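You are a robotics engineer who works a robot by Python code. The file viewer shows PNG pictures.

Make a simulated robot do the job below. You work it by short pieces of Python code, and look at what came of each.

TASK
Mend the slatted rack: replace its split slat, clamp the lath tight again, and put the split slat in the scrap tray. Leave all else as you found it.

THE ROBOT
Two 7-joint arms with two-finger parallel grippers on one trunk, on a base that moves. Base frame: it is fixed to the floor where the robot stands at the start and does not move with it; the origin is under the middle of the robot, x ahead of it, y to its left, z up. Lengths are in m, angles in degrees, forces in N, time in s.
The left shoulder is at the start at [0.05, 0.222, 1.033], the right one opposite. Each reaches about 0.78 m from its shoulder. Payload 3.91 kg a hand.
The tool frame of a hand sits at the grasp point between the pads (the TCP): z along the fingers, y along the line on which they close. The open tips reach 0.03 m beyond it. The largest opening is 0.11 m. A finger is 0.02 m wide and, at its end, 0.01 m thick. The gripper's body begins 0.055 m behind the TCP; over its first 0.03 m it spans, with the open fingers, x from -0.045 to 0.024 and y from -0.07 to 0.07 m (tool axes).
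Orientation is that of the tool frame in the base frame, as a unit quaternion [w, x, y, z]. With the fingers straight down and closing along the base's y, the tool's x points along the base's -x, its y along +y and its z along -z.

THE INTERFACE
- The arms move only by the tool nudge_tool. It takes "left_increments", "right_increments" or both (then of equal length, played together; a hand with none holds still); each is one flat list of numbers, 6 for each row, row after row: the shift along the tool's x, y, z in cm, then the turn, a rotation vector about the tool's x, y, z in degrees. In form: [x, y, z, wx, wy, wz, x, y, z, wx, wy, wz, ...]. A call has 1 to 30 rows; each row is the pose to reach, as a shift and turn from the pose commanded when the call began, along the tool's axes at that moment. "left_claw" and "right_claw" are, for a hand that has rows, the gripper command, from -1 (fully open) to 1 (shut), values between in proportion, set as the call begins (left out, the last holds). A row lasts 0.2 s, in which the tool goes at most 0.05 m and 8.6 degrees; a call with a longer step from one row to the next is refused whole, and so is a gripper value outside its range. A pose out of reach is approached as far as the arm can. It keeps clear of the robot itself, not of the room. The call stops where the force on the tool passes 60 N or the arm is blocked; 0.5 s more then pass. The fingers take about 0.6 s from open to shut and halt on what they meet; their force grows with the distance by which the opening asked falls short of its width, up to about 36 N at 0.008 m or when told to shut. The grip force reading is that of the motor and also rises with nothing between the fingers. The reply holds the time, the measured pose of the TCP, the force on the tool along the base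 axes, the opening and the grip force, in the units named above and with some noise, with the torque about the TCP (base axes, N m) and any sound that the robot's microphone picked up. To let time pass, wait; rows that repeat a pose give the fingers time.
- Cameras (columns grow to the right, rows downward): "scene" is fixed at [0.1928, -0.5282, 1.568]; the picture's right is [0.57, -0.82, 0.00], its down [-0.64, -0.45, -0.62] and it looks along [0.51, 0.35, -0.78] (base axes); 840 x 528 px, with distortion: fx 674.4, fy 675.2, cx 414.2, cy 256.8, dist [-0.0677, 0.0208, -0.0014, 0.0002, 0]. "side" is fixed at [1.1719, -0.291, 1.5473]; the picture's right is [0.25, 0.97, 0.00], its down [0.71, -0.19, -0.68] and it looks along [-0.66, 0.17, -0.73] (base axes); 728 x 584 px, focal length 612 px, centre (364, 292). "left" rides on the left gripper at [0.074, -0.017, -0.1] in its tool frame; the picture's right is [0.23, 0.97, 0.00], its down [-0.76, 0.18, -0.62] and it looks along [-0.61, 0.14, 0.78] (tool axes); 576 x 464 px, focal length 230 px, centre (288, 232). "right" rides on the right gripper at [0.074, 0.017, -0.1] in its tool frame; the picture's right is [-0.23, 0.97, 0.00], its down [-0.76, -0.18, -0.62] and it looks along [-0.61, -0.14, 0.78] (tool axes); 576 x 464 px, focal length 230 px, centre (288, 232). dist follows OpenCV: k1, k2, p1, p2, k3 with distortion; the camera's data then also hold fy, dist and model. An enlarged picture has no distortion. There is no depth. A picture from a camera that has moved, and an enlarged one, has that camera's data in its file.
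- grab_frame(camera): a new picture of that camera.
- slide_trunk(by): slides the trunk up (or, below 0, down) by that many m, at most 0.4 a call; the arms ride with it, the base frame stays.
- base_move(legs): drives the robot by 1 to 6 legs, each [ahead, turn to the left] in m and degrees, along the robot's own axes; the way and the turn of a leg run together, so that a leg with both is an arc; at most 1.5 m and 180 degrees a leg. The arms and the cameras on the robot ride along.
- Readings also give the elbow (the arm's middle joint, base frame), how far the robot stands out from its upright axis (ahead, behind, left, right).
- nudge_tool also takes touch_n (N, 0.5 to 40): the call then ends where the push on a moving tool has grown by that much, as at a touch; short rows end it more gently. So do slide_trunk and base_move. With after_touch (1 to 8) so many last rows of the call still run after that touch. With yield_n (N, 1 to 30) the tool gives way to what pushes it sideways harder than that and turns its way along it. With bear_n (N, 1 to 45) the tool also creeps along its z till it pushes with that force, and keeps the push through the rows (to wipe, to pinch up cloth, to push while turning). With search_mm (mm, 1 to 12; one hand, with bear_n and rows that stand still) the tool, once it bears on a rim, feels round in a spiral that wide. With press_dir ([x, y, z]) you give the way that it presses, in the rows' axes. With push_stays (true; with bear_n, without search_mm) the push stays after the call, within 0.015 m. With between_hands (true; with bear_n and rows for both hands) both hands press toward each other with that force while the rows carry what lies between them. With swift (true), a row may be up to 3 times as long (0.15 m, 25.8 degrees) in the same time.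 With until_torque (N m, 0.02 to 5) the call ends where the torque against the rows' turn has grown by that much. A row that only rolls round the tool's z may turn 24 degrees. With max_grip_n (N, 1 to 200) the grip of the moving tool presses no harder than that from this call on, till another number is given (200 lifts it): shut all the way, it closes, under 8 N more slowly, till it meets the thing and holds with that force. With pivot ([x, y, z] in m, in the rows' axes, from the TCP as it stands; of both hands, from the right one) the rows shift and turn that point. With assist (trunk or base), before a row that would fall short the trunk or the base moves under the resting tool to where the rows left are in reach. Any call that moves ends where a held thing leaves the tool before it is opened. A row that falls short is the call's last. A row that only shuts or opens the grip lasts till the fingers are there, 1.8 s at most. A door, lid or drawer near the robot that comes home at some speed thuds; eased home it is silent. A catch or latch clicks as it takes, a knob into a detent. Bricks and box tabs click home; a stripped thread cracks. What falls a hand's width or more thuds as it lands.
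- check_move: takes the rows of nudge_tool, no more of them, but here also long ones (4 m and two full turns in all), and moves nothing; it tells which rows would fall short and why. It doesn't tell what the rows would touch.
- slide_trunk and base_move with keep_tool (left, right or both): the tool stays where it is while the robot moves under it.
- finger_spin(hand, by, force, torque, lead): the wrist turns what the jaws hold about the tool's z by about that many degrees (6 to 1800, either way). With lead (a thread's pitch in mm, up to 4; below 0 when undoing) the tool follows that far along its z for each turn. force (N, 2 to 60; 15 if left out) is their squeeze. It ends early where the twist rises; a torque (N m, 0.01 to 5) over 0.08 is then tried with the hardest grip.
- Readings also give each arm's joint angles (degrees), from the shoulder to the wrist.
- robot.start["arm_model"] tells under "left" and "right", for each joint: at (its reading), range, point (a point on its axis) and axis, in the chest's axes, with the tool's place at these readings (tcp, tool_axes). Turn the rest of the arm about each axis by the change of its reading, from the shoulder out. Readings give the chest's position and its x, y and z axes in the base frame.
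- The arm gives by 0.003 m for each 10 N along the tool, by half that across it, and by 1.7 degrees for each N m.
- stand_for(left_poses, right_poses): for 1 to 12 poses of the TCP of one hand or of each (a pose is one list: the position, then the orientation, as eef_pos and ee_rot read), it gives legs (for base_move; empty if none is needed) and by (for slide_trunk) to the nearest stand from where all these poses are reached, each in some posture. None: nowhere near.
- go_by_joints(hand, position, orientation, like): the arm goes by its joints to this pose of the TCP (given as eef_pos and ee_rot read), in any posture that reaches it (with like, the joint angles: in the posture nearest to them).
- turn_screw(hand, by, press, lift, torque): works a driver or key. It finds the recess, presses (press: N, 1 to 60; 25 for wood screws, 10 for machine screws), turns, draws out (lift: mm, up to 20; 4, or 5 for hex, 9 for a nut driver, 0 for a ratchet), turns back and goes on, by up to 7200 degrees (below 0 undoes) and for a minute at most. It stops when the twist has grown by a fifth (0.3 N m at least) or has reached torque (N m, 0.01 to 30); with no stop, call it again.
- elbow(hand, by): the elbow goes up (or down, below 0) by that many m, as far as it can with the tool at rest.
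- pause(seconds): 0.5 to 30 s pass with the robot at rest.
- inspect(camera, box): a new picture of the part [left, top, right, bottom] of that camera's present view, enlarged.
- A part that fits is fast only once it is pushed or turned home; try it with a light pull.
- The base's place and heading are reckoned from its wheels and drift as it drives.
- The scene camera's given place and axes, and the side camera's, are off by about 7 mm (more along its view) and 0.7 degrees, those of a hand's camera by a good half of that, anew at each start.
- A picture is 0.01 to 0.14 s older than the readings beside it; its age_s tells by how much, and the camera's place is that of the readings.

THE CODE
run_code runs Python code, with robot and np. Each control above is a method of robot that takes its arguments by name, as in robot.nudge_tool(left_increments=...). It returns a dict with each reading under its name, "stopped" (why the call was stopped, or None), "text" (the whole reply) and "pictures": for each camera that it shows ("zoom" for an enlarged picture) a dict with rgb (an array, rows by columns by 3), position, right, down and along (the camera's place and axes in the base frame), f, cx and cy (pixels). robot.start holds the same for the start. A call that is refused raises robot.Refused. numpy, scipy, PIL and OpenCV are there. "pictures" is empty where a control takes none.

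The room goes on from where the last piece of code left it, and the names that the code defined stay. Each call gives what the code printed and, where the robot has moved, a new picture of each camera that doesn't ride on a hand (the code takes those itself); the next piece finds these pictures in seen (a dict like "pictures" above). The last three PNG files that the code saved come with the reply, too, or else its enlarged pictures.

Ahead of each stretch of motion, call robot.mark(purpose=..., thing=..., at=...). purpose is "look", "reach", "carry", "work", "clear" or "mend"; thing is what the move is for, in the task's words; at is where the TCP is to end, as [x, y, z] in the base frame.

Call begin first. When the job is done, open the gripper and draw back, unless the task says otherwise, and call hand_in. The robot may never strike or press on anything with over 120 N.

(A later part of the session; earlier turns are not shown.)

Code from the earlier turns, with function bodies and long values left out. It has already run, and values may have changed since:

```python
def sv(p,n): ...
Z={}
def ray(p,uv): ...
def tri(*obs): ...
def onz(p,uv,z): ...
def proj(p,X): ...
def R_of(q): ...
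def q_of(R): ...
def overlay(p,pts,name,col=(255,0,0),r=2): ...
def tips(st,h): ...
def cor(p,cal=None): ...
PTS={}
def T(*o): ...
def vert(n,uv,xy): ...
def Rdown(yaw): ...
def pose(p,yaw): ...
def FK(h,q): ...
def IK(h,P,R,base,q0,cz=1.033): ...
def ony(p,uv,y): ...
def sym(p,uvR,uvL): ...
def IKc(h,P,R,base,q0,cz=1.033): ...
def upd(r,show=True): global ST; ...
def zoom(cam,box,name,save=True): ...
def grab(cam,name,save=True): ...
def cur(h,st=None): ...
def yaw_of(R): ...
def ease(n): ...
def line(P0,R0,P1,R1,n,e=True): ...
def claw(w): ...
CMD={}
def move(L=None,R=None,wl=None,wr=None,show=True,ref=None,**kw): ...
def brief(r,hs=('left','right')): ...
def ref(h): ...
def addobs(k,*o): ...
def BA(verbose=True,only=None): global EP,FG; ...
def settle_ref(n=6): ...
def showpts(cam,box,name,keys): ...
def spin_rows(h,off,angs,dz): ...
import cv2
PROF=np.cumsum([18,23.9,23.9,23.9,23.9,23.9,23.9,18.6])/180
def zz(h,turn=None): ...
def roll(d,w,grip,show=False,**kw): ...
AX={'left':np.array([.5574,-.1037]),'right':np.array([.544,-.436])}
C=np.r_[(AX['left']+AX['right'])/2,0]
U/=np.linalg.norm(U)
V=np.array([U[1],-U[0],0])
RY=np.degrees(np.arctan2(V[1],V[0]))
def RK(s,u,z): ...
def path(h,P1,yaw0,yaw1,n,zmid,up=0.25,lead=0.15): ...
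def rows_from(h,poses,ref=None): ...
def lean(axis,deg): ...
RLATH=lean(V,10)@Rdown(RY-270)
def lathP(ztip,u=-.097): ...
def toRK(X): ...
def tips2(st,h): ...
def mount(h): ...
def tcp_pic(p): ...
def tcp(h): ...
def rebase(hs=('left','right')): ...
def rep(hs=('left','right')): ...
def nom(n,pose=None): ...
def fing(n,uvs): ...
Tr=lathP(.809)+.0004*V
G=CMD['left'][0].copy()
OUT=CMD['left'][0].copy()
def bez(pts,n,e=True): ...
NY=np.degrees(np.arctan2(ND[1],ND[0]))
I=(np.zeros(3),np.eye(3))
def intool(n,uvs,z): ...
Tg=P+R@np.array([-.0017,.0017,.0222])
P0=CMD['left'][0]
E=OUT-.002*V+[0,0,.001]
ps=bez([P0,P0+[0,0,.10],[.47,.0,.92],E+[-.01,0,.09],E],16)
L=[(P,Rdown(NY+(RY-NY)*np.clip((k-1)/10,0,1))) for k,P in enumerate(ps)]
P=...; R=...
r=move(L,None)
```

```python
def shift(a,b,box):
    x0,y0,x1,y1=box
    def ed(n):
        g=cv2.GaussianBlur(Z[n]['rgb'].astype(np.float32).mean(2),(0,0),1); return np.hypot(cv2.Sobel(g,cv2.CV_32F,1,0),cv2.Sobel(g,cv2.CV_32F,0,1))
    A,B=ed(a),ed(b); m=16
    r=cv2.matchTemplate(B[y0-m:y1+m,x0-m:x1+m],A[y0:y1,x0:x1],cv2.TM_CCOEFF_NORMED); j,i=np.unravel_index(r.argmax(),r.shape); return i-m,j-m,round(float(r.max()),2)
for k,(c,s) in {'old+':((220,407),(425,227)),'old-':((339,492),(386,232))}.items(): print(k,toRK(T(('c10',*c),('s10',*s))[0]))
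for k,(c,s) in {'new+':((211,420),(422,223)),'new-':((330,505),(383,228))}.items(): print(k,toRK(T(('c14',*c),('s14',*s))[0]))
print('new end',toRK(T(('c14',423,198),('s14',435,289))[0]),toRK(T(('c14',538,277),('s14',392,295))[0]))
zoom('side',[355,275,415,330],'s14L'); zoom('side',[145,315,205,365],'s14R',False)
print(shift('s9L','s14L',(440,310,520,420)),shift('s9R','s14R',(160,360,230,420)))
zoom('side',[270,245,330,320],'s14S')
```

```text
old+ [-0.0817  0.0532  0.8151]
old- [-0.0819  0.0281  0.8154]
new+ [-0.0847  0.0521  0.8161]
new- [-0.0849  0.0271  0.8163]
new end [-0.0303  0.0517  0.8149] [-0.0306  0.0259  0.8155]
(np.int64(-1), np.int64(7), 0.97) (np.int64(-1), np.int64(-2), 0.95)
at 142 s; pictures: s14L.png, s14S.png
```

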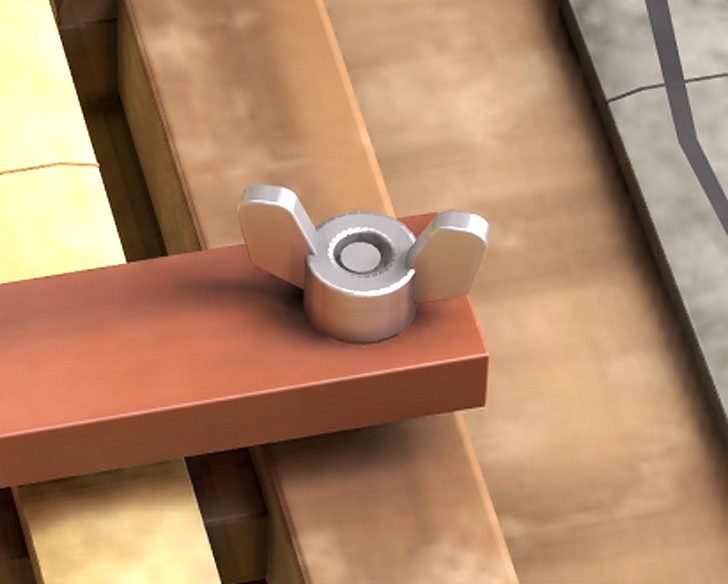

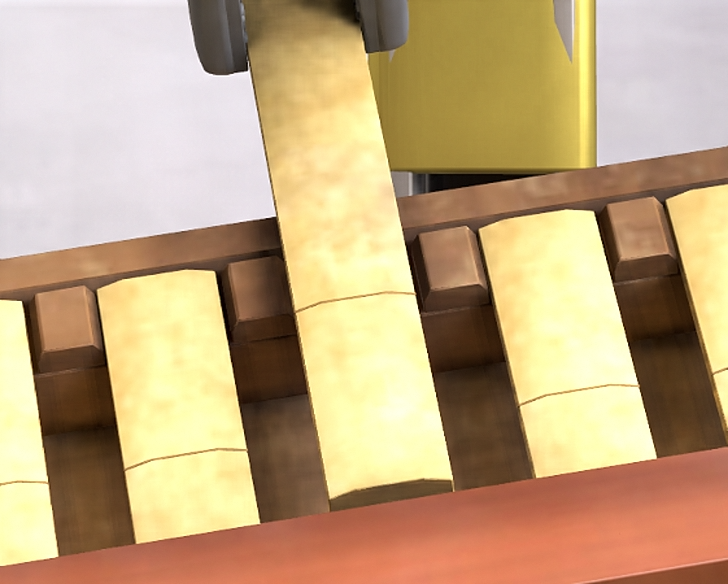

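```python
Rn=Rdown(RY+.5); P0=CMD['left'][0]
H=G+.0008*V+.0003*U+[0,0,.0085]; A=H-.142*V
ps=[A+.003*V]+[A+V*s for s in np.linspace(0,.142,15)[1:]]
r=move([(P,Rn) for P in ps],None,touch_n=2.5); brief(r,['right'])
zoom('left',[150,0,430,225],'l15'); zoom('side',[290,340,350,400],'s15'); zoom('scene',[380,270,460,330],'c15')
```

```text
t 144.6 stopped stopped in row 6 (left hand): the force on the tool changed by as much as was asked; the commanded pose now lies on the row's line, as far along as the tool got ["left joints allow a turn about the tool's z of: [90.0, -250.0]", "stopped in row 6 (left hand): the force on the tool changed by as much as was asked; the commanded pose now lies on the row's line, as far along as the tool got"] chest [0.1094, -0.0131, 1.0377]
  left [ 0.4173 -0.2219  0.8366] yaw -1.8 z [-0.    -0.002] F [-0.2, -0.8, 0.1] T [0.0, -0.02, -0.03] w 0.0248 g 21.9 q [93, -7, -95, 86, -87, 85, -74]
t 144.6 stopped stopped in row 6 (left hand): the force on the tool changed by as much as was asked; the commanded pose now lies on the row's line, as far along as the tool got ["left joints allow a turn about the tool's z of: [90.0, -250.0]", "stopped in row 6 (left hand): the force on the tool changed by as much as was asked; the commanded pose now lies on the row's line, as far along as the tool got"] chest [0.1094, -0.0131, 1.0377]
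  right [ 0.5475 -0.3721  0.8493] yaw 87.9 z [0.007 0.159] F [0.6, -0.2, -0.7] T [-0.17, -0.01, 0.07] w 0.0292 g 35.9 q [-61, 147, 40, 80, -48, 63, 102]
at 145 s; pictures: scene, side, l15.png, s15.png, c15.png
```

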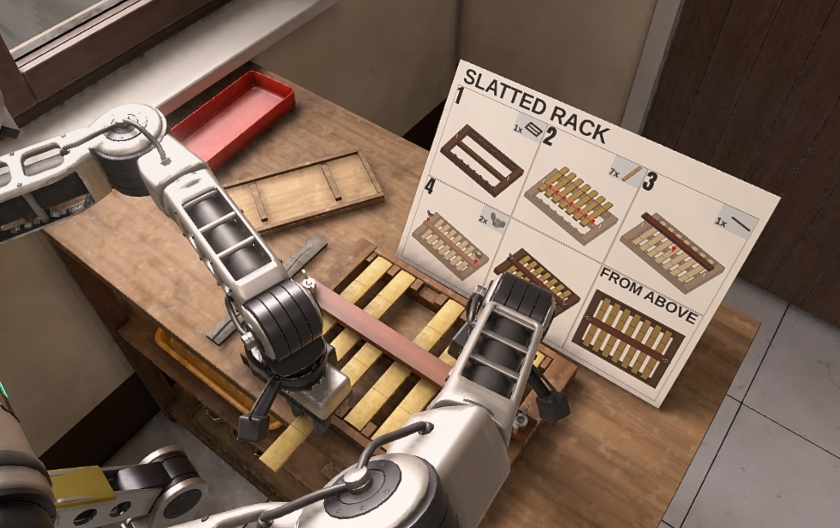

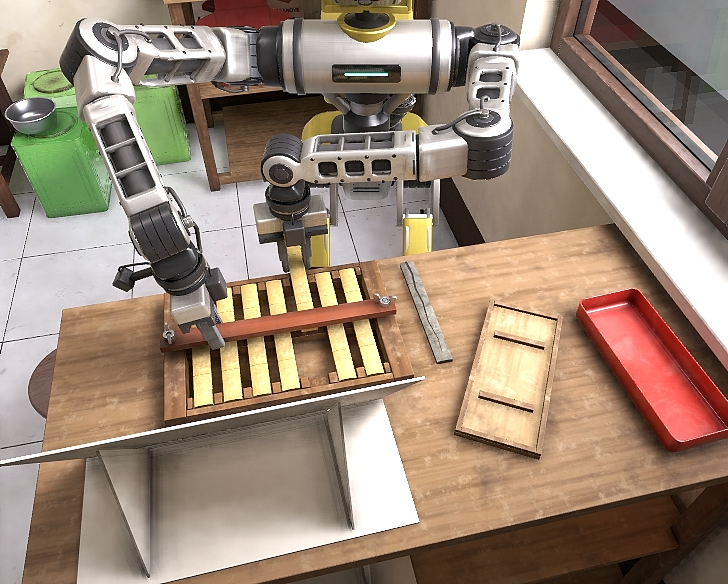

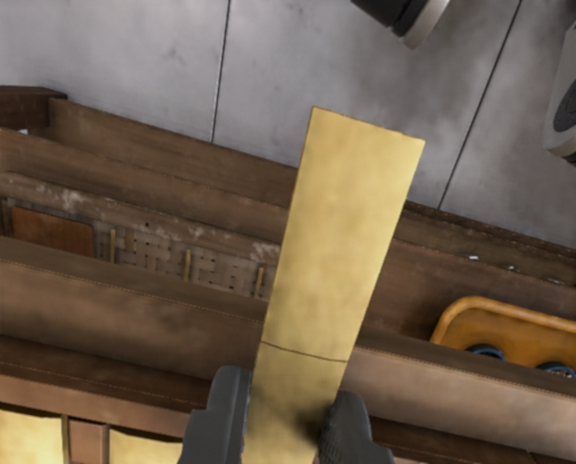

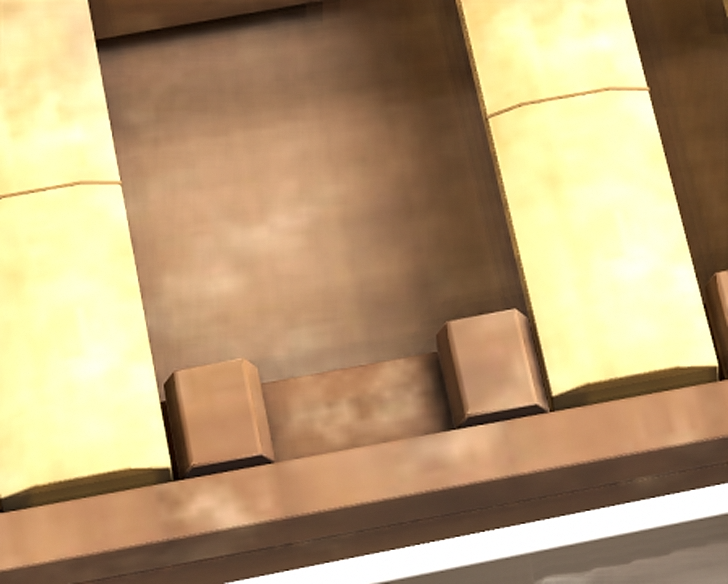

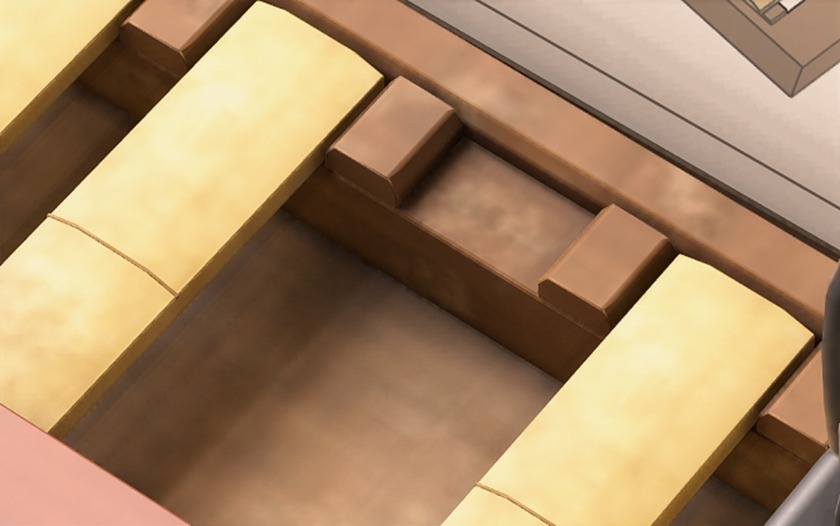

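```python
zoom('side',[275,250,325,290],'s16'); zoom('side',[285,305,345,350],'s16b'); zoom('scene',[280,385,360,440],'c16')
zoom('side',[355,275,415,330],'s16L',False); zoom('side',[145,315,205,365],'s16R',False)
print(shift('s9L','s16L',(440,310,520,420)),shift('s9R','s16R',(160,360,230,420)))
print('spacer',toRK(T(('s15',453,324),('c15',346,164))[0]),toRK(T(('s15',514,310),('c15',329,152))[0]),toRK(T(('s15',536,405),('c15',400,76))[0]), toRK(T(('s15',185,464),('c15',669,239))[0]))
```

```text
(np.int64(-2), np.int64(16), 0.79) (np.int64(-2), np.int64(-1), 0.92)
spacer [0.0946 0.0606 0.8044] [0.0949 0.0675 0.8037] [0.1133 0.0674 0.8045] [0.1128 0.0141 0.8051]
at 145 s; pictures: s16.png, s16b.png, c16.png
```

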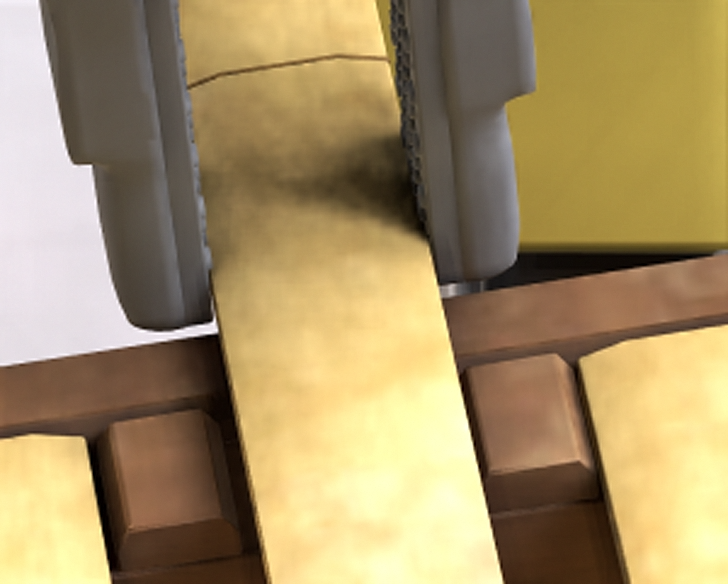

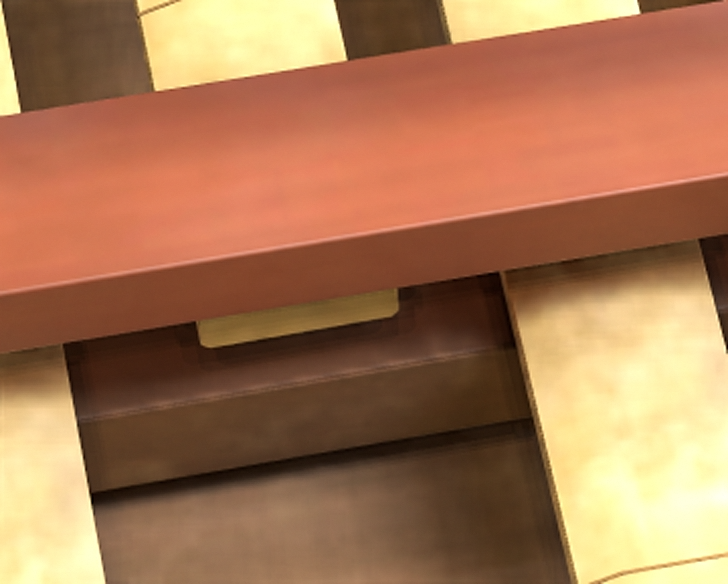

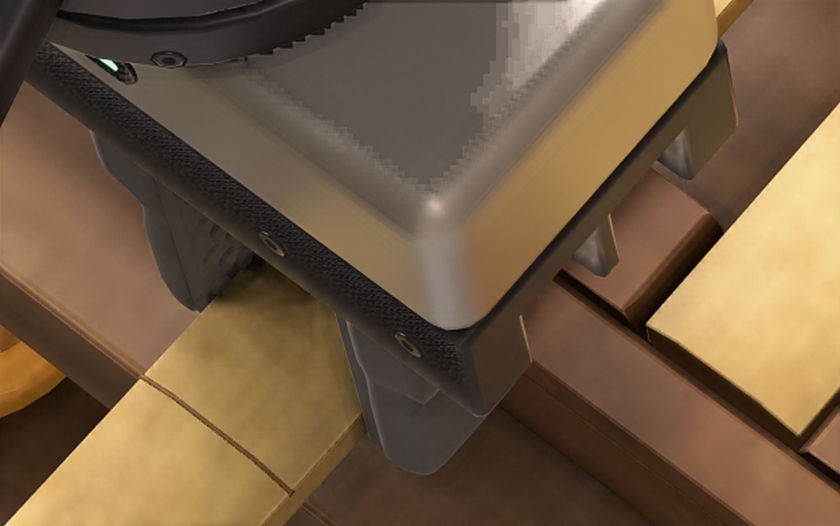

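```python
def ons(n,uv,s):
    o,d=ray(cor(Z[n]),uv); t=(s-(o-C)@V)/(d@V); return toRK(o+t*d)
def onu(n,uv,u):
    o,d=ray(cor(Z[n]),uv); t=(u-(o-C)@U)/(d@U); return toRK(o+t*d)
print('lath bottom',ons('s16b',(300,303),.0152),'top',ons('s16b',(300,244),.0152))
print('node',toRK(T(('s16',189,87),('c16',292,493))[0]),toRK(T(('s16',390,61),('c16',143,376))[0]))
nd=(toRK(T(('s16',189,87),('c16',292,493))[0])+toRK(T(('s16',390,61),('c16',143,376))[0]))/2
sf=nd[0]+.0585+.1118
print('far end bottom',sf,ons('s16b',(205,348),sf),ons('s16b',(396,316),sf))
print('finger tips',ons('s16',(213,321),nd[0]+.0225+.0096),ons('s16',(438,283),nd[0]+.0225+.0096))
print('rail outer top',ons('s16',(180,341),-.1245),ons('s16',(480,293),-.1245))
print('beam top',ons('s16b',(300,382),.015))
print(toRK(cur('left')[0]),toRK(tcp('left')[0]),tcp('right'))
```

```text
lath bottom [0.0152 0.042  0.8171] top [0.0152 0.0428 0.8287]
node [-0.1578  0.0297  0.8125] [-0.1575  0.0547  0.8126]
far end bottom 0.012632070439992052 [0.0126 0.0295 0.8082] [0.0126 0.0544 0.8082]
finger tips [-0.1256  0.0283  0.8055] [-0.1256  0.0551  0.806 ]
rail outer top [-0.1245  0.0241  0.8041] [-0.1245  0.0599  0.8044]
beam top [0.015  0.041  0.8011]
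[-0.1352  0.0425  0.8366] [-0.1351  0.0435  0.8375] (array([ 0.5469, -0.3734,  0.8503]), array([[-0.0356, -0.9993,  0.0069],
       [-0.987 ,  0.0362,  0.1567],
       [-0.1569, -0.0012, -0.9876]]))
at 145 s; pictures: none, as the robot has not moved
```

```python
CMD['left']=(RK(-.1350,toRK(H)[1],H[2]),Rn)
Pr,Rr=CMD['right']; piv=Pr+Rr@np.array([0,0,.025]); D=lean(V,.4)
R2=(piv+D@(Pr-piv)+[0,0,.0028],D@Rr)
Rn2=lean(U,.55)@Rn; print(Rn2@np.array([-.148,0,0]))
H2=H+[0,0,.0012]+.0003*V; s0=-.135; s1=toRK(H2)[0]
L=[(RK(s0,toRK(H)[1],H2[2]),Rn2)]*1+[(RK(s,toRK(H)[1],H2[2]),Rn2) for s in np.linspace(s0,s1,12)[1:]]
r=move(L,[R2],touch_n=3.5)
zoom('left',[150,0,430,225],'l15'); zoom('side',[290,340,350,400],'s15'); zoom('scene',[380,270,460,330],'c15')
```

```text
[ 0.1479 -0.0047 -0.0014]
t 149.2 stopped None ["left joints allow a turn about the tool's z of: [70.0, -270.0]", "right joints allow a turn about the tool's z of: [70.0, -270.0]"] chest [0.1093, -0.0131, 1.0377]
  left [ 0.5165 -0.2261  0.8397] yaw -1.8 z [-0.014  0.002] F [0.3, 0.6, -0.4] T [0.03, 0.04, 0.02] w 0.0248 g 21.5 q [92, -6, -94, 66, -86, 87, -95]
  right [ 0.5471 -0.3726  0.8521] yaw 87.9 z [0.01  0.168] F [0.6, -1.4, -0.8] T [-0.11, 0.01, 0.04] w 0.0292 g 36.0 q [-61, 146, 40, 80, -48, 63, 101]
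at 149 s; pictures: scene, side, l15.png, s15.png, c15.png
```

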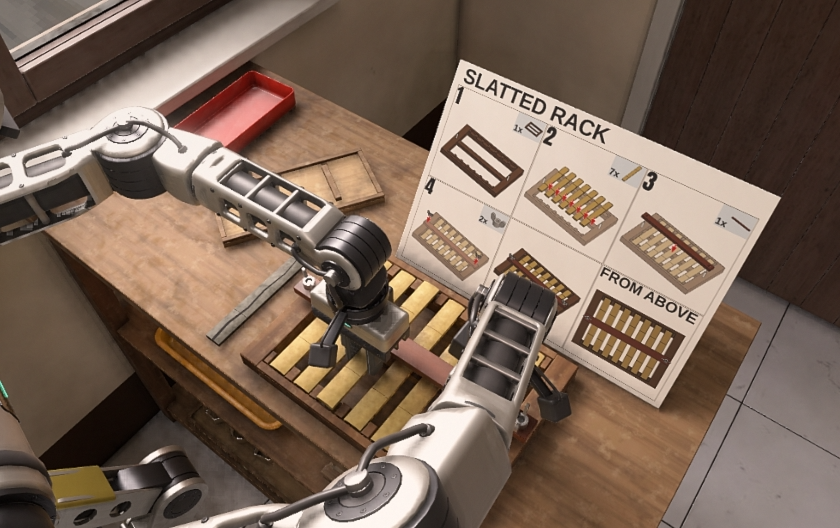

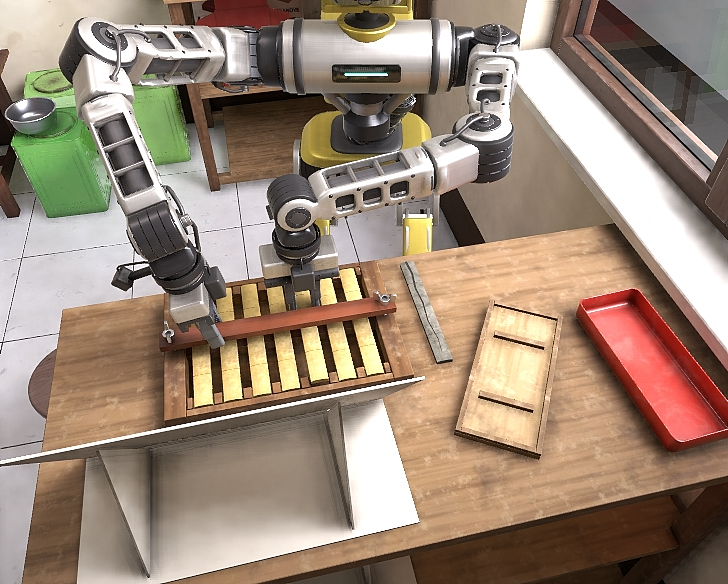

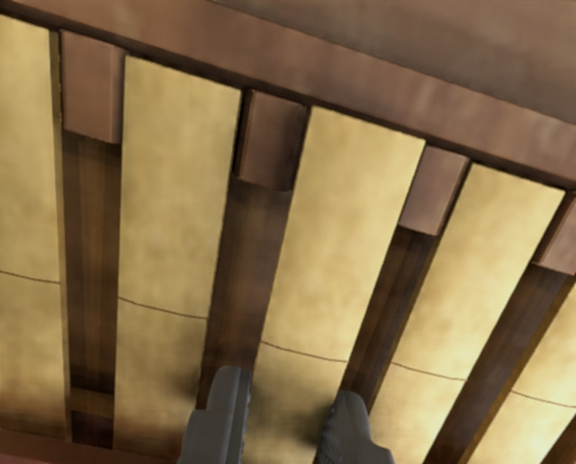

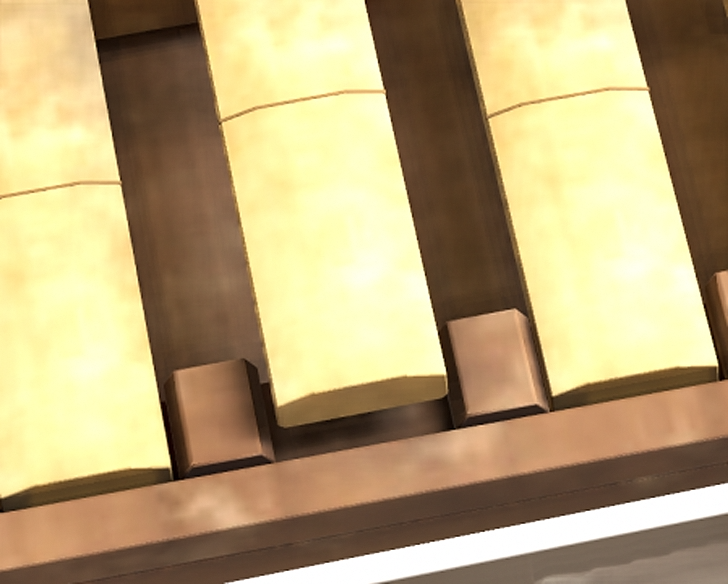

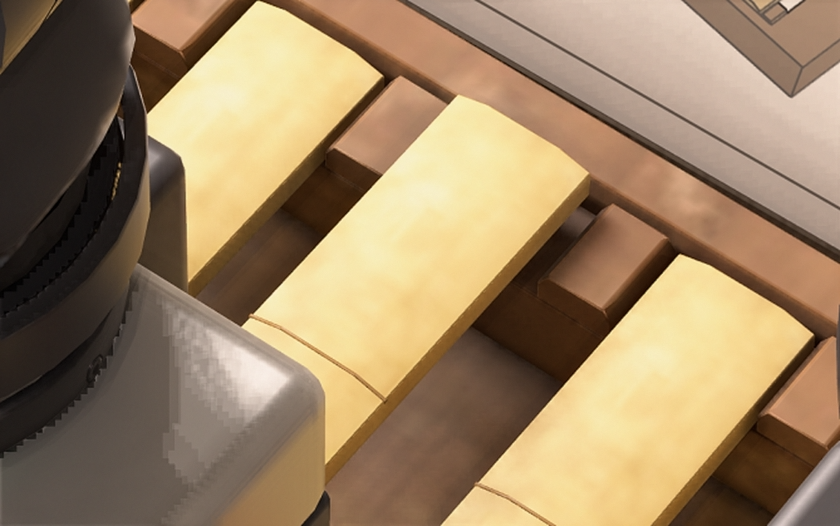

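```python
f=lambda a,b: toRK(T(('s15',*a),('c15',*b))[0])
a=f((444,375),(459,95)); b=f((275,406),(590,175)); print('new far',a,b,(a+b)/2)
n2=f((551,393),(384,77)); n4=f((170,469),(680,254)); print('neigh far',n2,n4,(n2+n4)/2)
print('node new',f((385,91),(250,316)),f((221,122),(386,401)))
sp2=f((476,416),(452,109)); sp4=f((261,454),(613,205)); print('spacer inner tops',sp2,sp4,(sp2+sp4)/2)
p=nom('l15'); zt=CMD['left'][0][2]-.0235+.0007
A=np.array([toRK(onz(p,uv,zt)) for uv in[(312,106),(425,141)]]); print('new near',A,A.mean(0))
for z in(.8045,.803):
  A=np.array([toRK(onz(p,uv,z)) for uv in[(241,89),(472,162),(126,55),(565,192)]]); print('neigh near',A,A[:2].mean(0))
  A=np.array([toRK(onz(p,uv,z)) for uv in[(307,104),(428,146),(294,190),(399,224)]]); print('spacers near',A)
```

```text
new far [0.1109 0.054  0.8129] [0.1108 0.0284 0.8127] [0.1108 0.0412 0.8128]
neigh far [0.1117 0.0697 0.8043] [0.1123 0.0117 0.8037] [0.112  0.0407 0.804 ]
node new [0.0571 0.0542 0.8138] [0.0573 0.0283 0.8134]
spacer inner tops [0.1133 0.0576 0.804 ] [0.1132 0.0254 0.8045] [0.1132 0.0415 0.8042]
new near [[-0.1115  0.0284  0.8149]
 [-0.1116  0.0543  0.8149]] [-0.1116  0.0414  0.8149]
neigh near [[-0.1107  0.0124  0.8045]
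 [-0.1107  0.0698  0.8045]
 [-0.1103 -0.0132  0.8045]
 [-0.1105  0.0957  0.8045]] [-0.1107  0.0411  0.8045]
spacers near [[-0.1117  0.0276  0.8045]
 [-0.111   0.058   0.8045]
 [-0.0945  0.029   0.8045]
 [-0.0937  0.0577  0.8045]]
neigh near [[-0.1107  0.0122  0.803 ]
 [-0.1107  0.0703  0.803 ]
 [-0.1103 -0.0136  0.803 ]
 [-0.1105  0.0965  0.803 ]] [-0.1107  0.0413  0.803 ]
spacers near [[-0.1117  0.0277  0.803 ]
 [-0.1111  0.0584  0.803 ]
 [-0.0943  0.0291  0.803 ]
 [-0.0935  0.0581  0.803 ]]
at 149 s; pictures: none, as the robot has not moved
```

```python
P0=CMD['left'][0]; P1=P0+.0009*V+.0003*U; Rn3=lean(U,.15)@Rn
L=[(P1-[0,0,z],Rn3) for z in(.0015,.0045,.0075,.0095,.011,.012)]
r=move(L,None,touch_n=3)
zoom('left',[150,0,430,225],'l17'); zoom('side',[290,340,350,400],'s17'); zoom('scene',[380,270,460,330],'c17')
```

```text
t 150.8 stopped None ["left joints allow a turn about the tool's z of: [70.0, -270.0]"] chest [0.1091, -0.013, 1.0378]
  left [ 0.5168 -0.2259  0.8294] yaw -1.7 z [-0.006 -0.006] F [-1.2, -0.3, 2.2] T [-0.01, -0.06, 0.03] w 0.0248 g 22.0 q [91, -6, -95, 66, -87, 85, -94]
at 151 s; pictures: scene, side, l17.png, s17.png, c17.png
```

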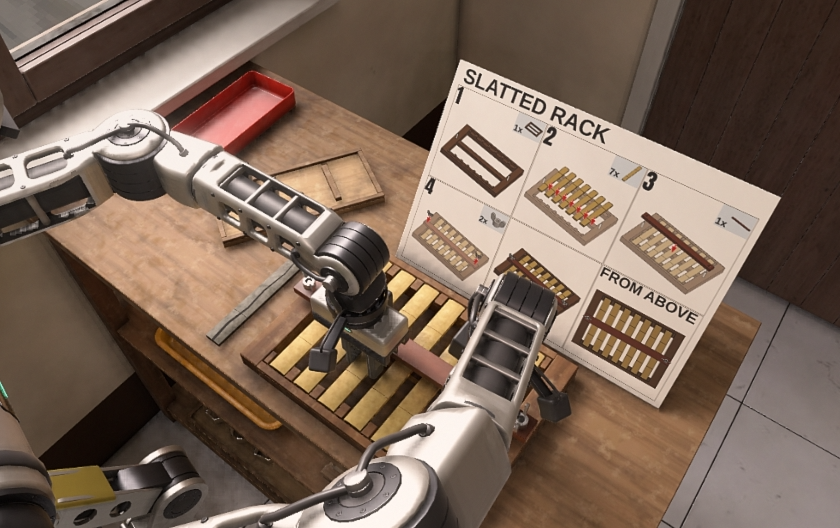

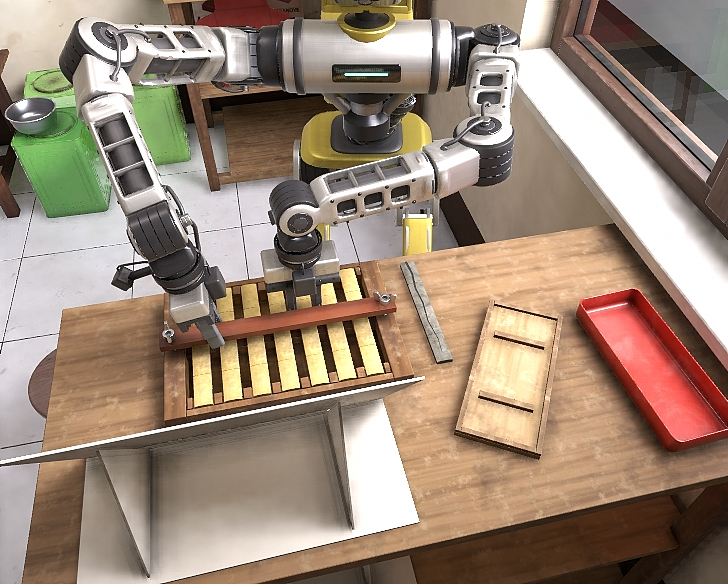

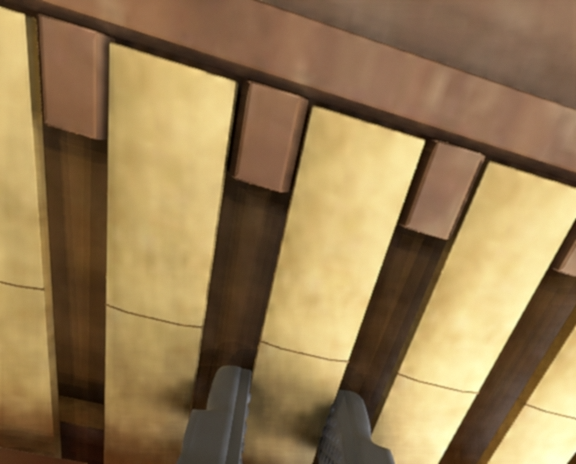

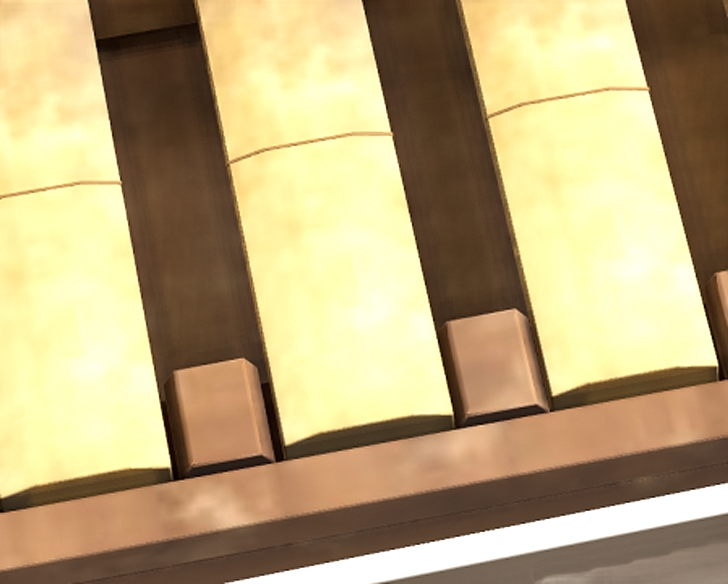

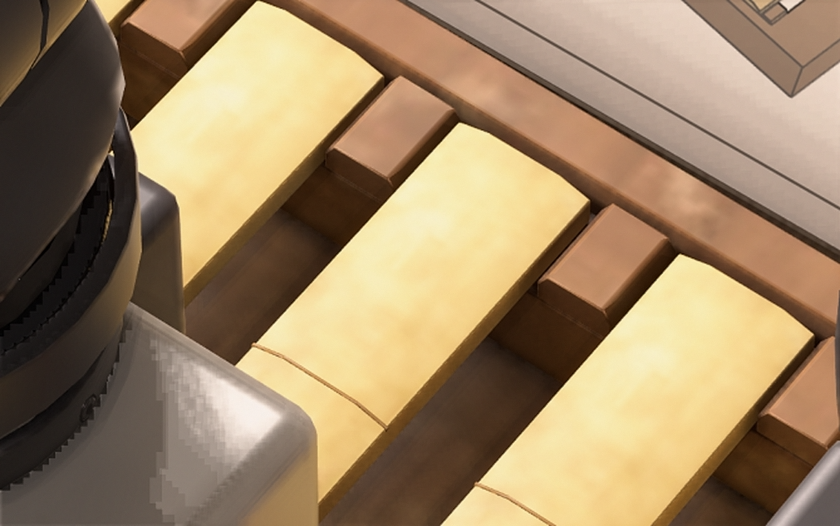

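```python
robot.mark(purpose='work',thing='lath',at=[float(x) for x in Tr])
Pl,Rl=CMD['left']
L=[(Pl,Rl)]+line(Pl,Rl,Pl+[0,0,.02],Rl,5)
R=[CMD['right']]+line(*CMD['right'],Tr+[0,0,.0005],lean(V,.25)@RLATH,5)
r=move(L,R,wl=.031,touch_n=5)
zoom('side',[140,270,420,400],'s18'); zoom('side',[355,275,415,330],'s18L'); zoom('side',[145,315,205,365],'s18R')
```

```text
t 152.8 stopped None ["left joints allow a turn about the tool's z of: [70.0, -270.0]", "right joints allow a turn about the tool's z of: [70.0, -270.0]"] chest [0.1093, -0.0131, 1.0377]
  left [ 0.5186 -0.2289  0.8476] yaw -1.7 z [-0.006 -0.006] F [0.1, 0.2, 0.4] T [-0.04, 0.01, 0.0] w 0.0308 g 0.1 q [93, -6, -94, 66, -86, 87, -95]
  right [ 0.547  -0.3717  0.8384] yaw 87.9 z [0.01  0.168] F [0.8, 0.1, 0.5] T [-0.06, 0.0, -0.01] w 0.0292 g 35.7 q [-62, 147, 40, 80, -48, 62, 101]
at 153 s; pictures: scene, side, s18.png, s18L.png, s18R.png
```

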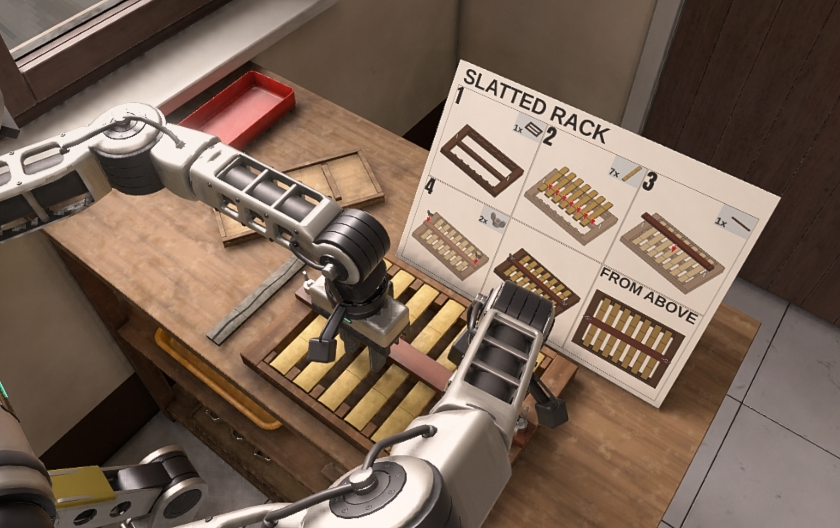

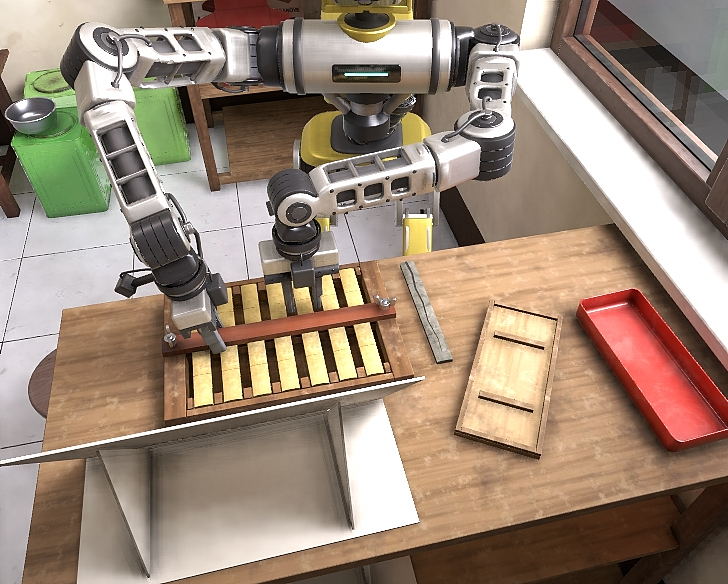

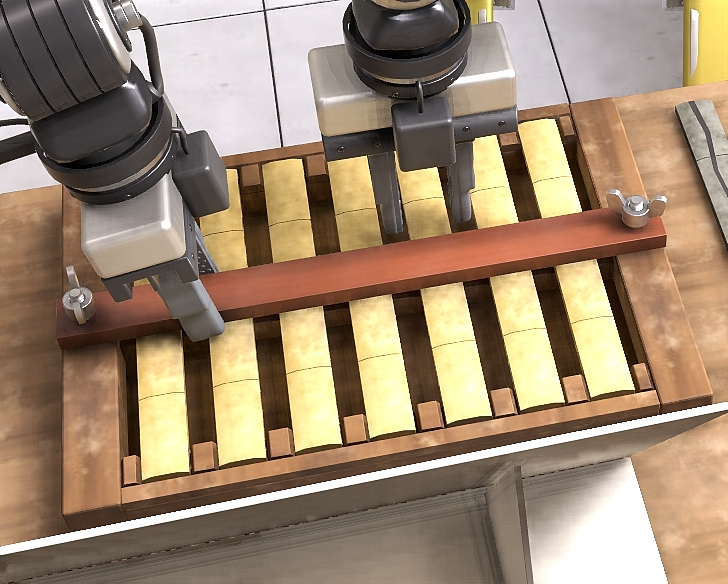

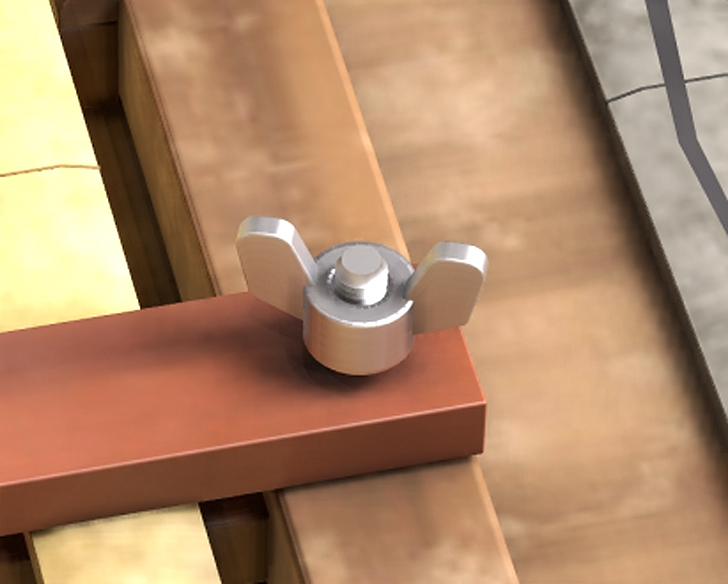

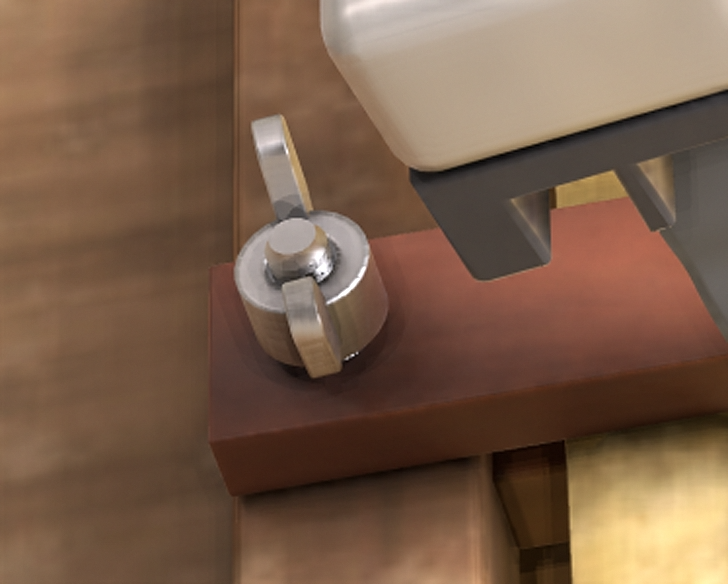

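```python
def wing(n,a,b,z):
    A=onz(cor(Z[n]),a,z); B=onz(cor(Z[n]),b,z); d=B-A; return (A+B)/2,np.linalg.norm(d),np.degrees(np.arctan2(-d[0],d[1]))
print('lath',vert('s18L',(485,402),PTS['lathLf'])-PTS['lathLf'],vert('s18R',(209,440),PTS['lathRf'])-PTS['lathRf'])
print(wing('s18L',(266,223),(461,249),.8458),wing('s18R',(269,124),(303,290),.8458))
print('studs',onz(cor(Z['s18L']),(361,262),.8391),onz(cor(Z['s18R']),(292,237),.8389),PTS['studL'],PTS['studR'])
TL=np.r_[AX['left'],.882]; TR=np.r_[AX['right'],.882]
def path2(h,P1,yaw0,yaw1,n,zmid):
    P0=ref(h)[0]; out=[]; sm=lambda x:(lambda y:3*y*y-2*y**3)(np.clip(x,0,1))
    for k in range(1,n+1):
        t=k/n; P=P0+(np.array(P1)-P0)*sm((t-.1)/.8)
        P[2]=P0[2]+(zmid-P0[2])*sm(t/.25)+(P1[2]-zmid)*sm((t-.75)/.25)
        out.append((P,Rdown(yaw0+(yaw1-yaw0)*np.clip((k-2)/(n-2),0,1))))
    return out
L=[ref('left')]+path2('left',TL,RY+.5,154.7,25,.892)
R=path2('right',TR,RY-270,-85.5,25,.892)
R=[ref('right')]+[(P,lean(V,10.25*(1-np.clip((k/24-.1)/.8,0,1)))@M) for k,(P,M) in enumerate(R)]
print(robot.check_move(left_increments=rows_from('left',L,CMD['left']),right_increments=rows_from('right',R,CMD['right']))['text'])
print(np.array([np.r_[p,yaw_of(m)] for p,m in R]).round(3))
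```

```text
lath [0.     0.0001 0.0011] [-0.0001  0.0004  0.0006]
(array([ 0.5593, -0.1053,  0.8458]), np.float64(0.0290268244629401), np.float64(-25.01079929190089)) (array([ 0.5457, -0.4358,  0.8458]), np.float64(0.02894924666379606), np.float64(-83.96008761269708))
studs [ 0.5584 -0.1053  0.8391] [ 0.545  -0.4366  0.8389] [ 0.5572 -0.1051  0.8391] [ 0.5442 -0.4363  0.8389]
every row is in reach
[[   0.547   -0.372    0.839   87.691]
 [   0.547   -0.372    0.843   87.691]
 [   0.547   -0.372    0.852   87.691]
 [   0.547   -0.372    0.864   95.685]
 [   0.547   -0.373    0.876  103.704]
 [   0.547   -0.375    0.886  111.768]
 [   0.547   -0.377    0.892  119.868]
 [   0.547   -0.38     0.892  128.002]
 [   0.546   -0.384    0.892  136.16 ]
 [   0.546   -0.388    0.892  144.334]
 [   0.546   -0.392    0.892  152.516]
 [   0.546   -0.397    0.892  160.697]
 [   0.546   -0.402    0.892  168.87 ]
 [   0.545   -0.406    0.892  177.032]
 [   0.545   -0.411    0.892 -174.82 ]
 [   0.545   -0.416    0.892 -166.684]
 [   0.545   -0.42     0.892 -158.559]
 [   0.545   -0.424    0.892 -150.442]
 [   0.544   -0.428    0.892 -142.329]
 [   0.544   -0.431    0.892 -134.217]
 [   0.544   -0.433    0.891 -126.103]
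 [   0.544   -0.435    0.889 -117.986]
 [   0.544   -0.436    0.887 -109.866]
 [   0.544   -0.436    0.884 -101.744]
 [   0.544   -0.436    0.883  -93.622]
 [   0.544   -0.436    0.882  -85.5  ]]
at 153 s; pictures: scene, side
```

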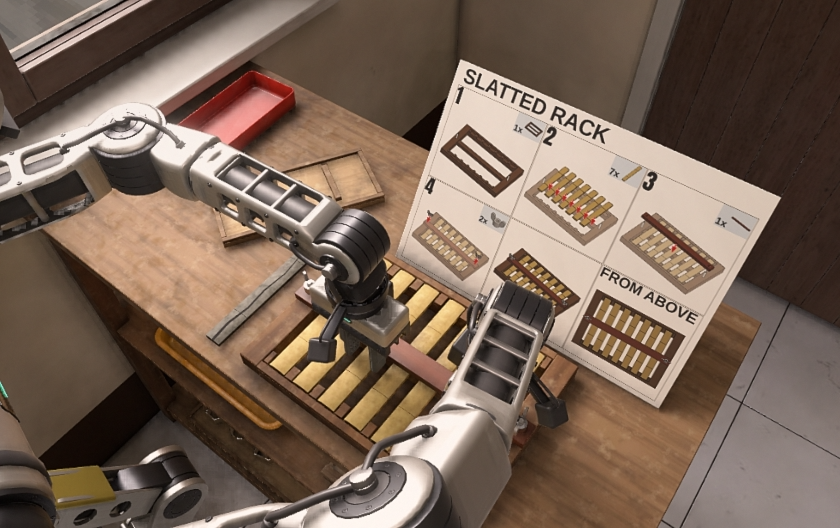

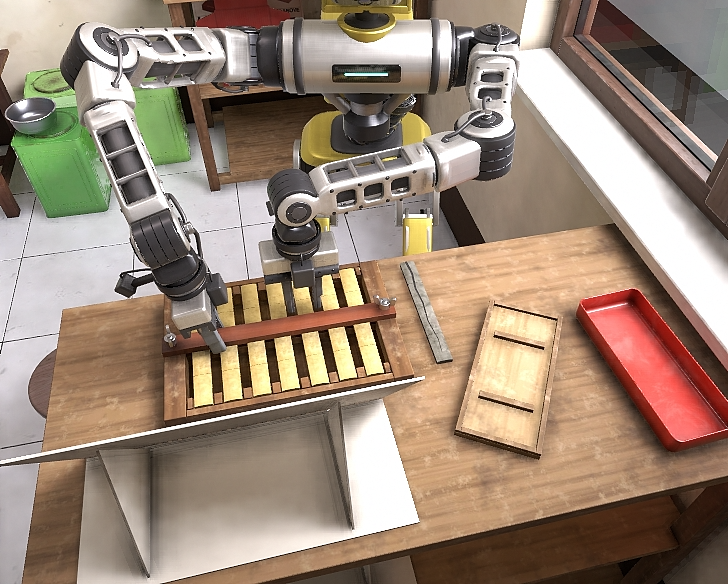

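```python
AX={'left':np.array([.5579,-.104]),'right':np.array([.5444,-.436])}
L=L+[(np.r_[AX['left'],z],Rdown(154.7)) for z in(.874,.866,.861)]
R=R+[(np.r_[AX['right'],z],Rdown(-85)) for z in(.874,.866,.861)]
robot.mark(purpose='reach',thing='wing nuts of the lath',at=[.5579,-.104,.861])
r=move(L,R,wl=.05,wr=.05)
zoom('side',[365,280,405,312],'hL3'); zoom('left',[200,130,380,275],'l19'); zoom('right',[196,130,376,275],'r19')
```

```text
t 159.2 stopped None ["left joints allow a turn about the tool's z of: [230.0, -110.0]", "right joints allow a turn about the tool's z of: [260.0, -90.0]"] chest [0.1093, -0.0131, 1.0381]
  left [ 0.5575 -0.1034  0.8618] yaw 154.8 z [ 0. -0.] F [0.7, 0.1, 1.1] T [0.02, 0.02, 0.03] w 0.0501 g 0.1 q [99, 17, -100, 88, -81, 84, 59]
  right [ 0.5443 -0.436   0.8604] yaw -84.7 z [ 0.005 -0.013] F [-0.5, -0.3, 0.8] T [-0.02, 0.01, -0.01] w 0.0501 g 0.1 q [-66, 140, 52, 77, -67, 74, -83]
at 159 s; pictures: scene, side, hL3.png, l19.png, r19.png
```

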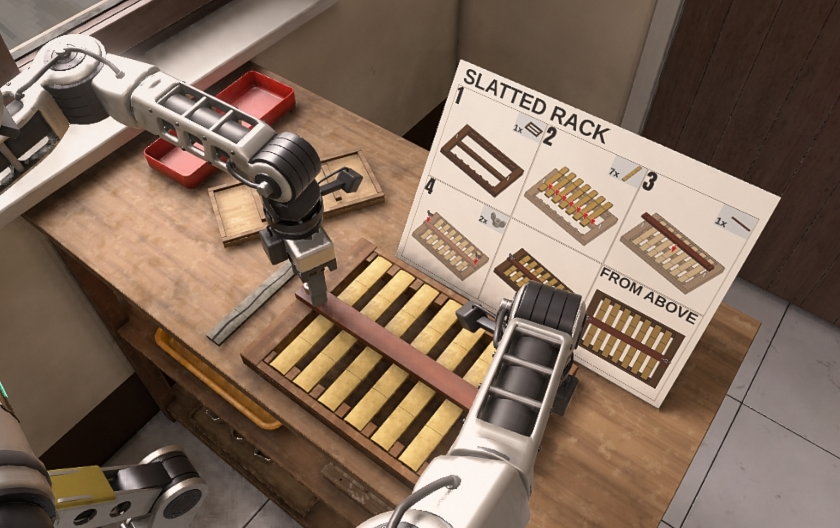

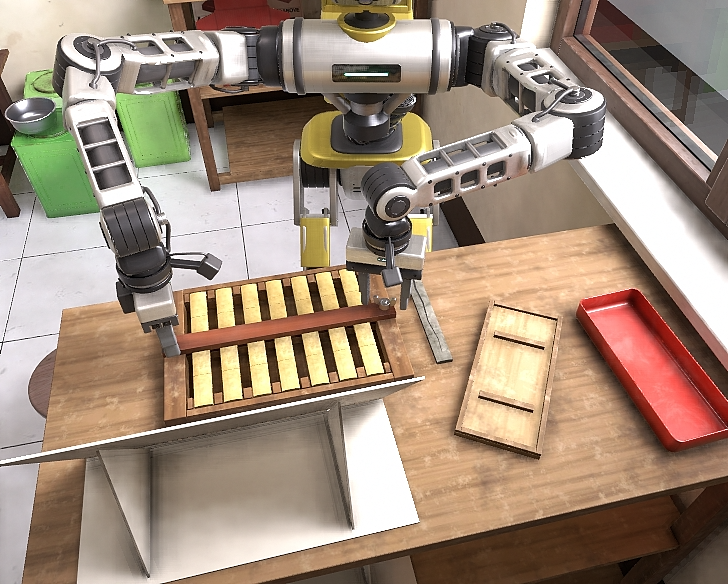

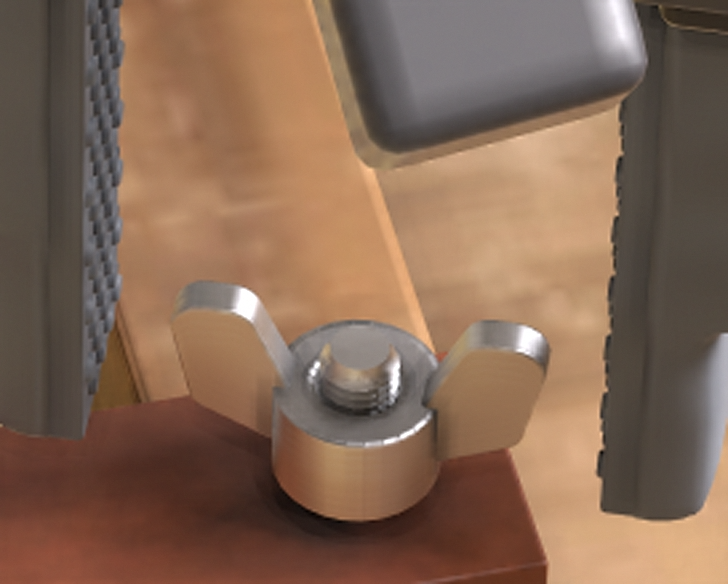

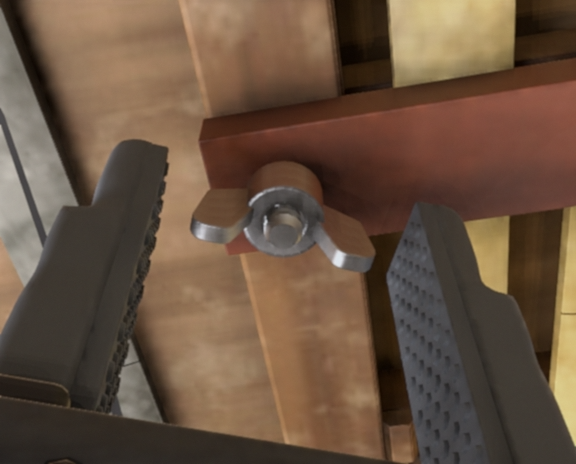

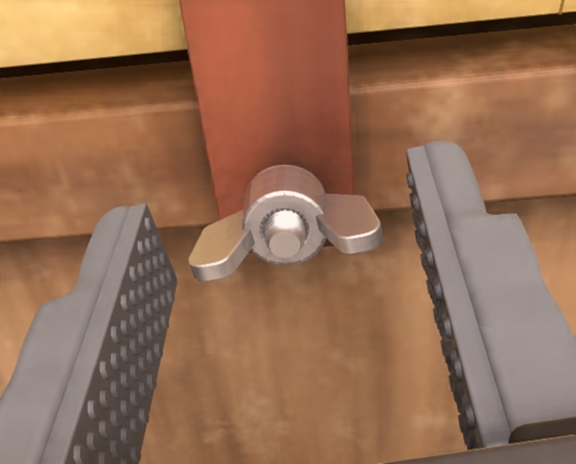

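```python
YAW={'left':154.7,'right':-85.}; ZN={'left':.861,'right':.861}; DONE={'left':0.,'right':0.}
def stroke(d,grip,w,prof=None,pre=.0004,hs=('left','right'),**kw):
    ps={}; prof=PROF if prof is None else prof
    for h in hs:
        P0,R0=ref(h); out=[(P0,R0)]
        z1=ZN[h]+(d[h]/360*.00125-pre if grip else 0)
        P1=np.r_[AX[h],z1]
        for t in prof: out.append((P0+(P1-P0)*t,Rdown(YAW[h]+d[h]*t)))
        ps[h]=out
    r=move(ps.get('left'),ps.get('right'),wl=w,wr=w,show=False,**kw)
    s='t %.1f %s'%(r['t'],'grip' if grip else 'back'); ok=not r['stopped']
    for h in hs:
        P,R=cur(h); F=np.array(r[h+'_ft_force']); dd=d[h]
        if r['stopped']: dd=(yaw_of(R)-YAW[h]-d[h]/2+180)%360-180+d[h]/2
        YAW[h]+=dd
        if grip: DONE[h]-=dd; ZN[h]+=dd/360*.00125
        s+=' | %s y%.1f F%s Tz%.2f w%.4f g%.0f'%(P,yaw_of(R),F,r[h+'_torque'][2],r[h+'_gripper_width'],r[h+'_finger_force'])
        if np.linalg.norm(F)>12 or abs(r[h+'_torque'][2])>.15: ok=False
        if grip and not(.0352<r[h+'_gripper_width']<.039): ok=False
    print(s,r['stopped'] or '', [l for l in r['text'].split('\n') if not l.startswith(('t:','left','right','trunk','robot x','stands','chest','stopped'))])
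    return ok
B=lambda a:{'left':a,'right':a}
robot.mark(purpose='work',thing='wing nuts of the lath',at=[.5579,-.104,.855])
for i in range(3):
    if i and not stroke(B(180),False,.049): break
    if not stroke(B(-180),True,.034,until_torque=.15): break
print(DONE,YAW)
zoom('side',[365,280,405,312],'hL4'); zoom('left',[200,130,380,275],'l20'); zoom('right',[196,130,376,275],'r20')
```

```text
t 161.7 grip | [ 0.5587 -0.1043  0.8604] y-25.3 F[0.1 0.6 0.5] Tz0.02 w0.0364 g11 | [ 0.544  -0.4365  0.8612] y95.1 F[ 0.3  0.4 -0.6] Tz-0.04 w0.0363 g11  []
t 164.2 back | [ 0.5582 -0.1041  0.8608] y154.7 F[ 0.2  0.4 -0.5] Tz0.01 w0.0488 g0 | [ 0.5436 -0.4362  0.8609] y-84.6 F[ 0.2 -0.1 -0.3] Tz0.01 w0.0485 g0  []
t 166.8 grip | [ 0.5585 -0.1038  0.8601] y-25.2 F[ 1.  -1.1  1.2] Tz0.02 w0.0365 g11 | [ 0.5451 -0.4351  0.859 ] y95.2 F[-1.2 -1.6  0.7] Tz0.02 w0.0369 g11  []
t 169.2 back | [ 0.5584 -0.1038  0.8605] y154.8 F[ 0.2 -0.6  1. ] Tz0.00 w0.0486 g0 | [ 0.5449 -0.4358  0.8596] y-84.6 F[-0.6 -0.1 -0.2] Tz0.02 w0.0487 g0  []
t 171.8 grip | [ 0.5579 -0.104   0.8593] y-25.2 F[-1.6 -0.3  3.8] Tz0.00 w0.0369 g10 | [ 0.544  -0.4361  0.8577] y95.3 F[ 1.5  0.4 -0.7] Tz-0.01 w0.0366 g10  []
{'left': 540.0, 'right': 540.0} {'left': -25.30000000000001, 'right': -265.0}
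at 172 s; pictures: scene, side, hL4.png, l20.png, r20.png
```

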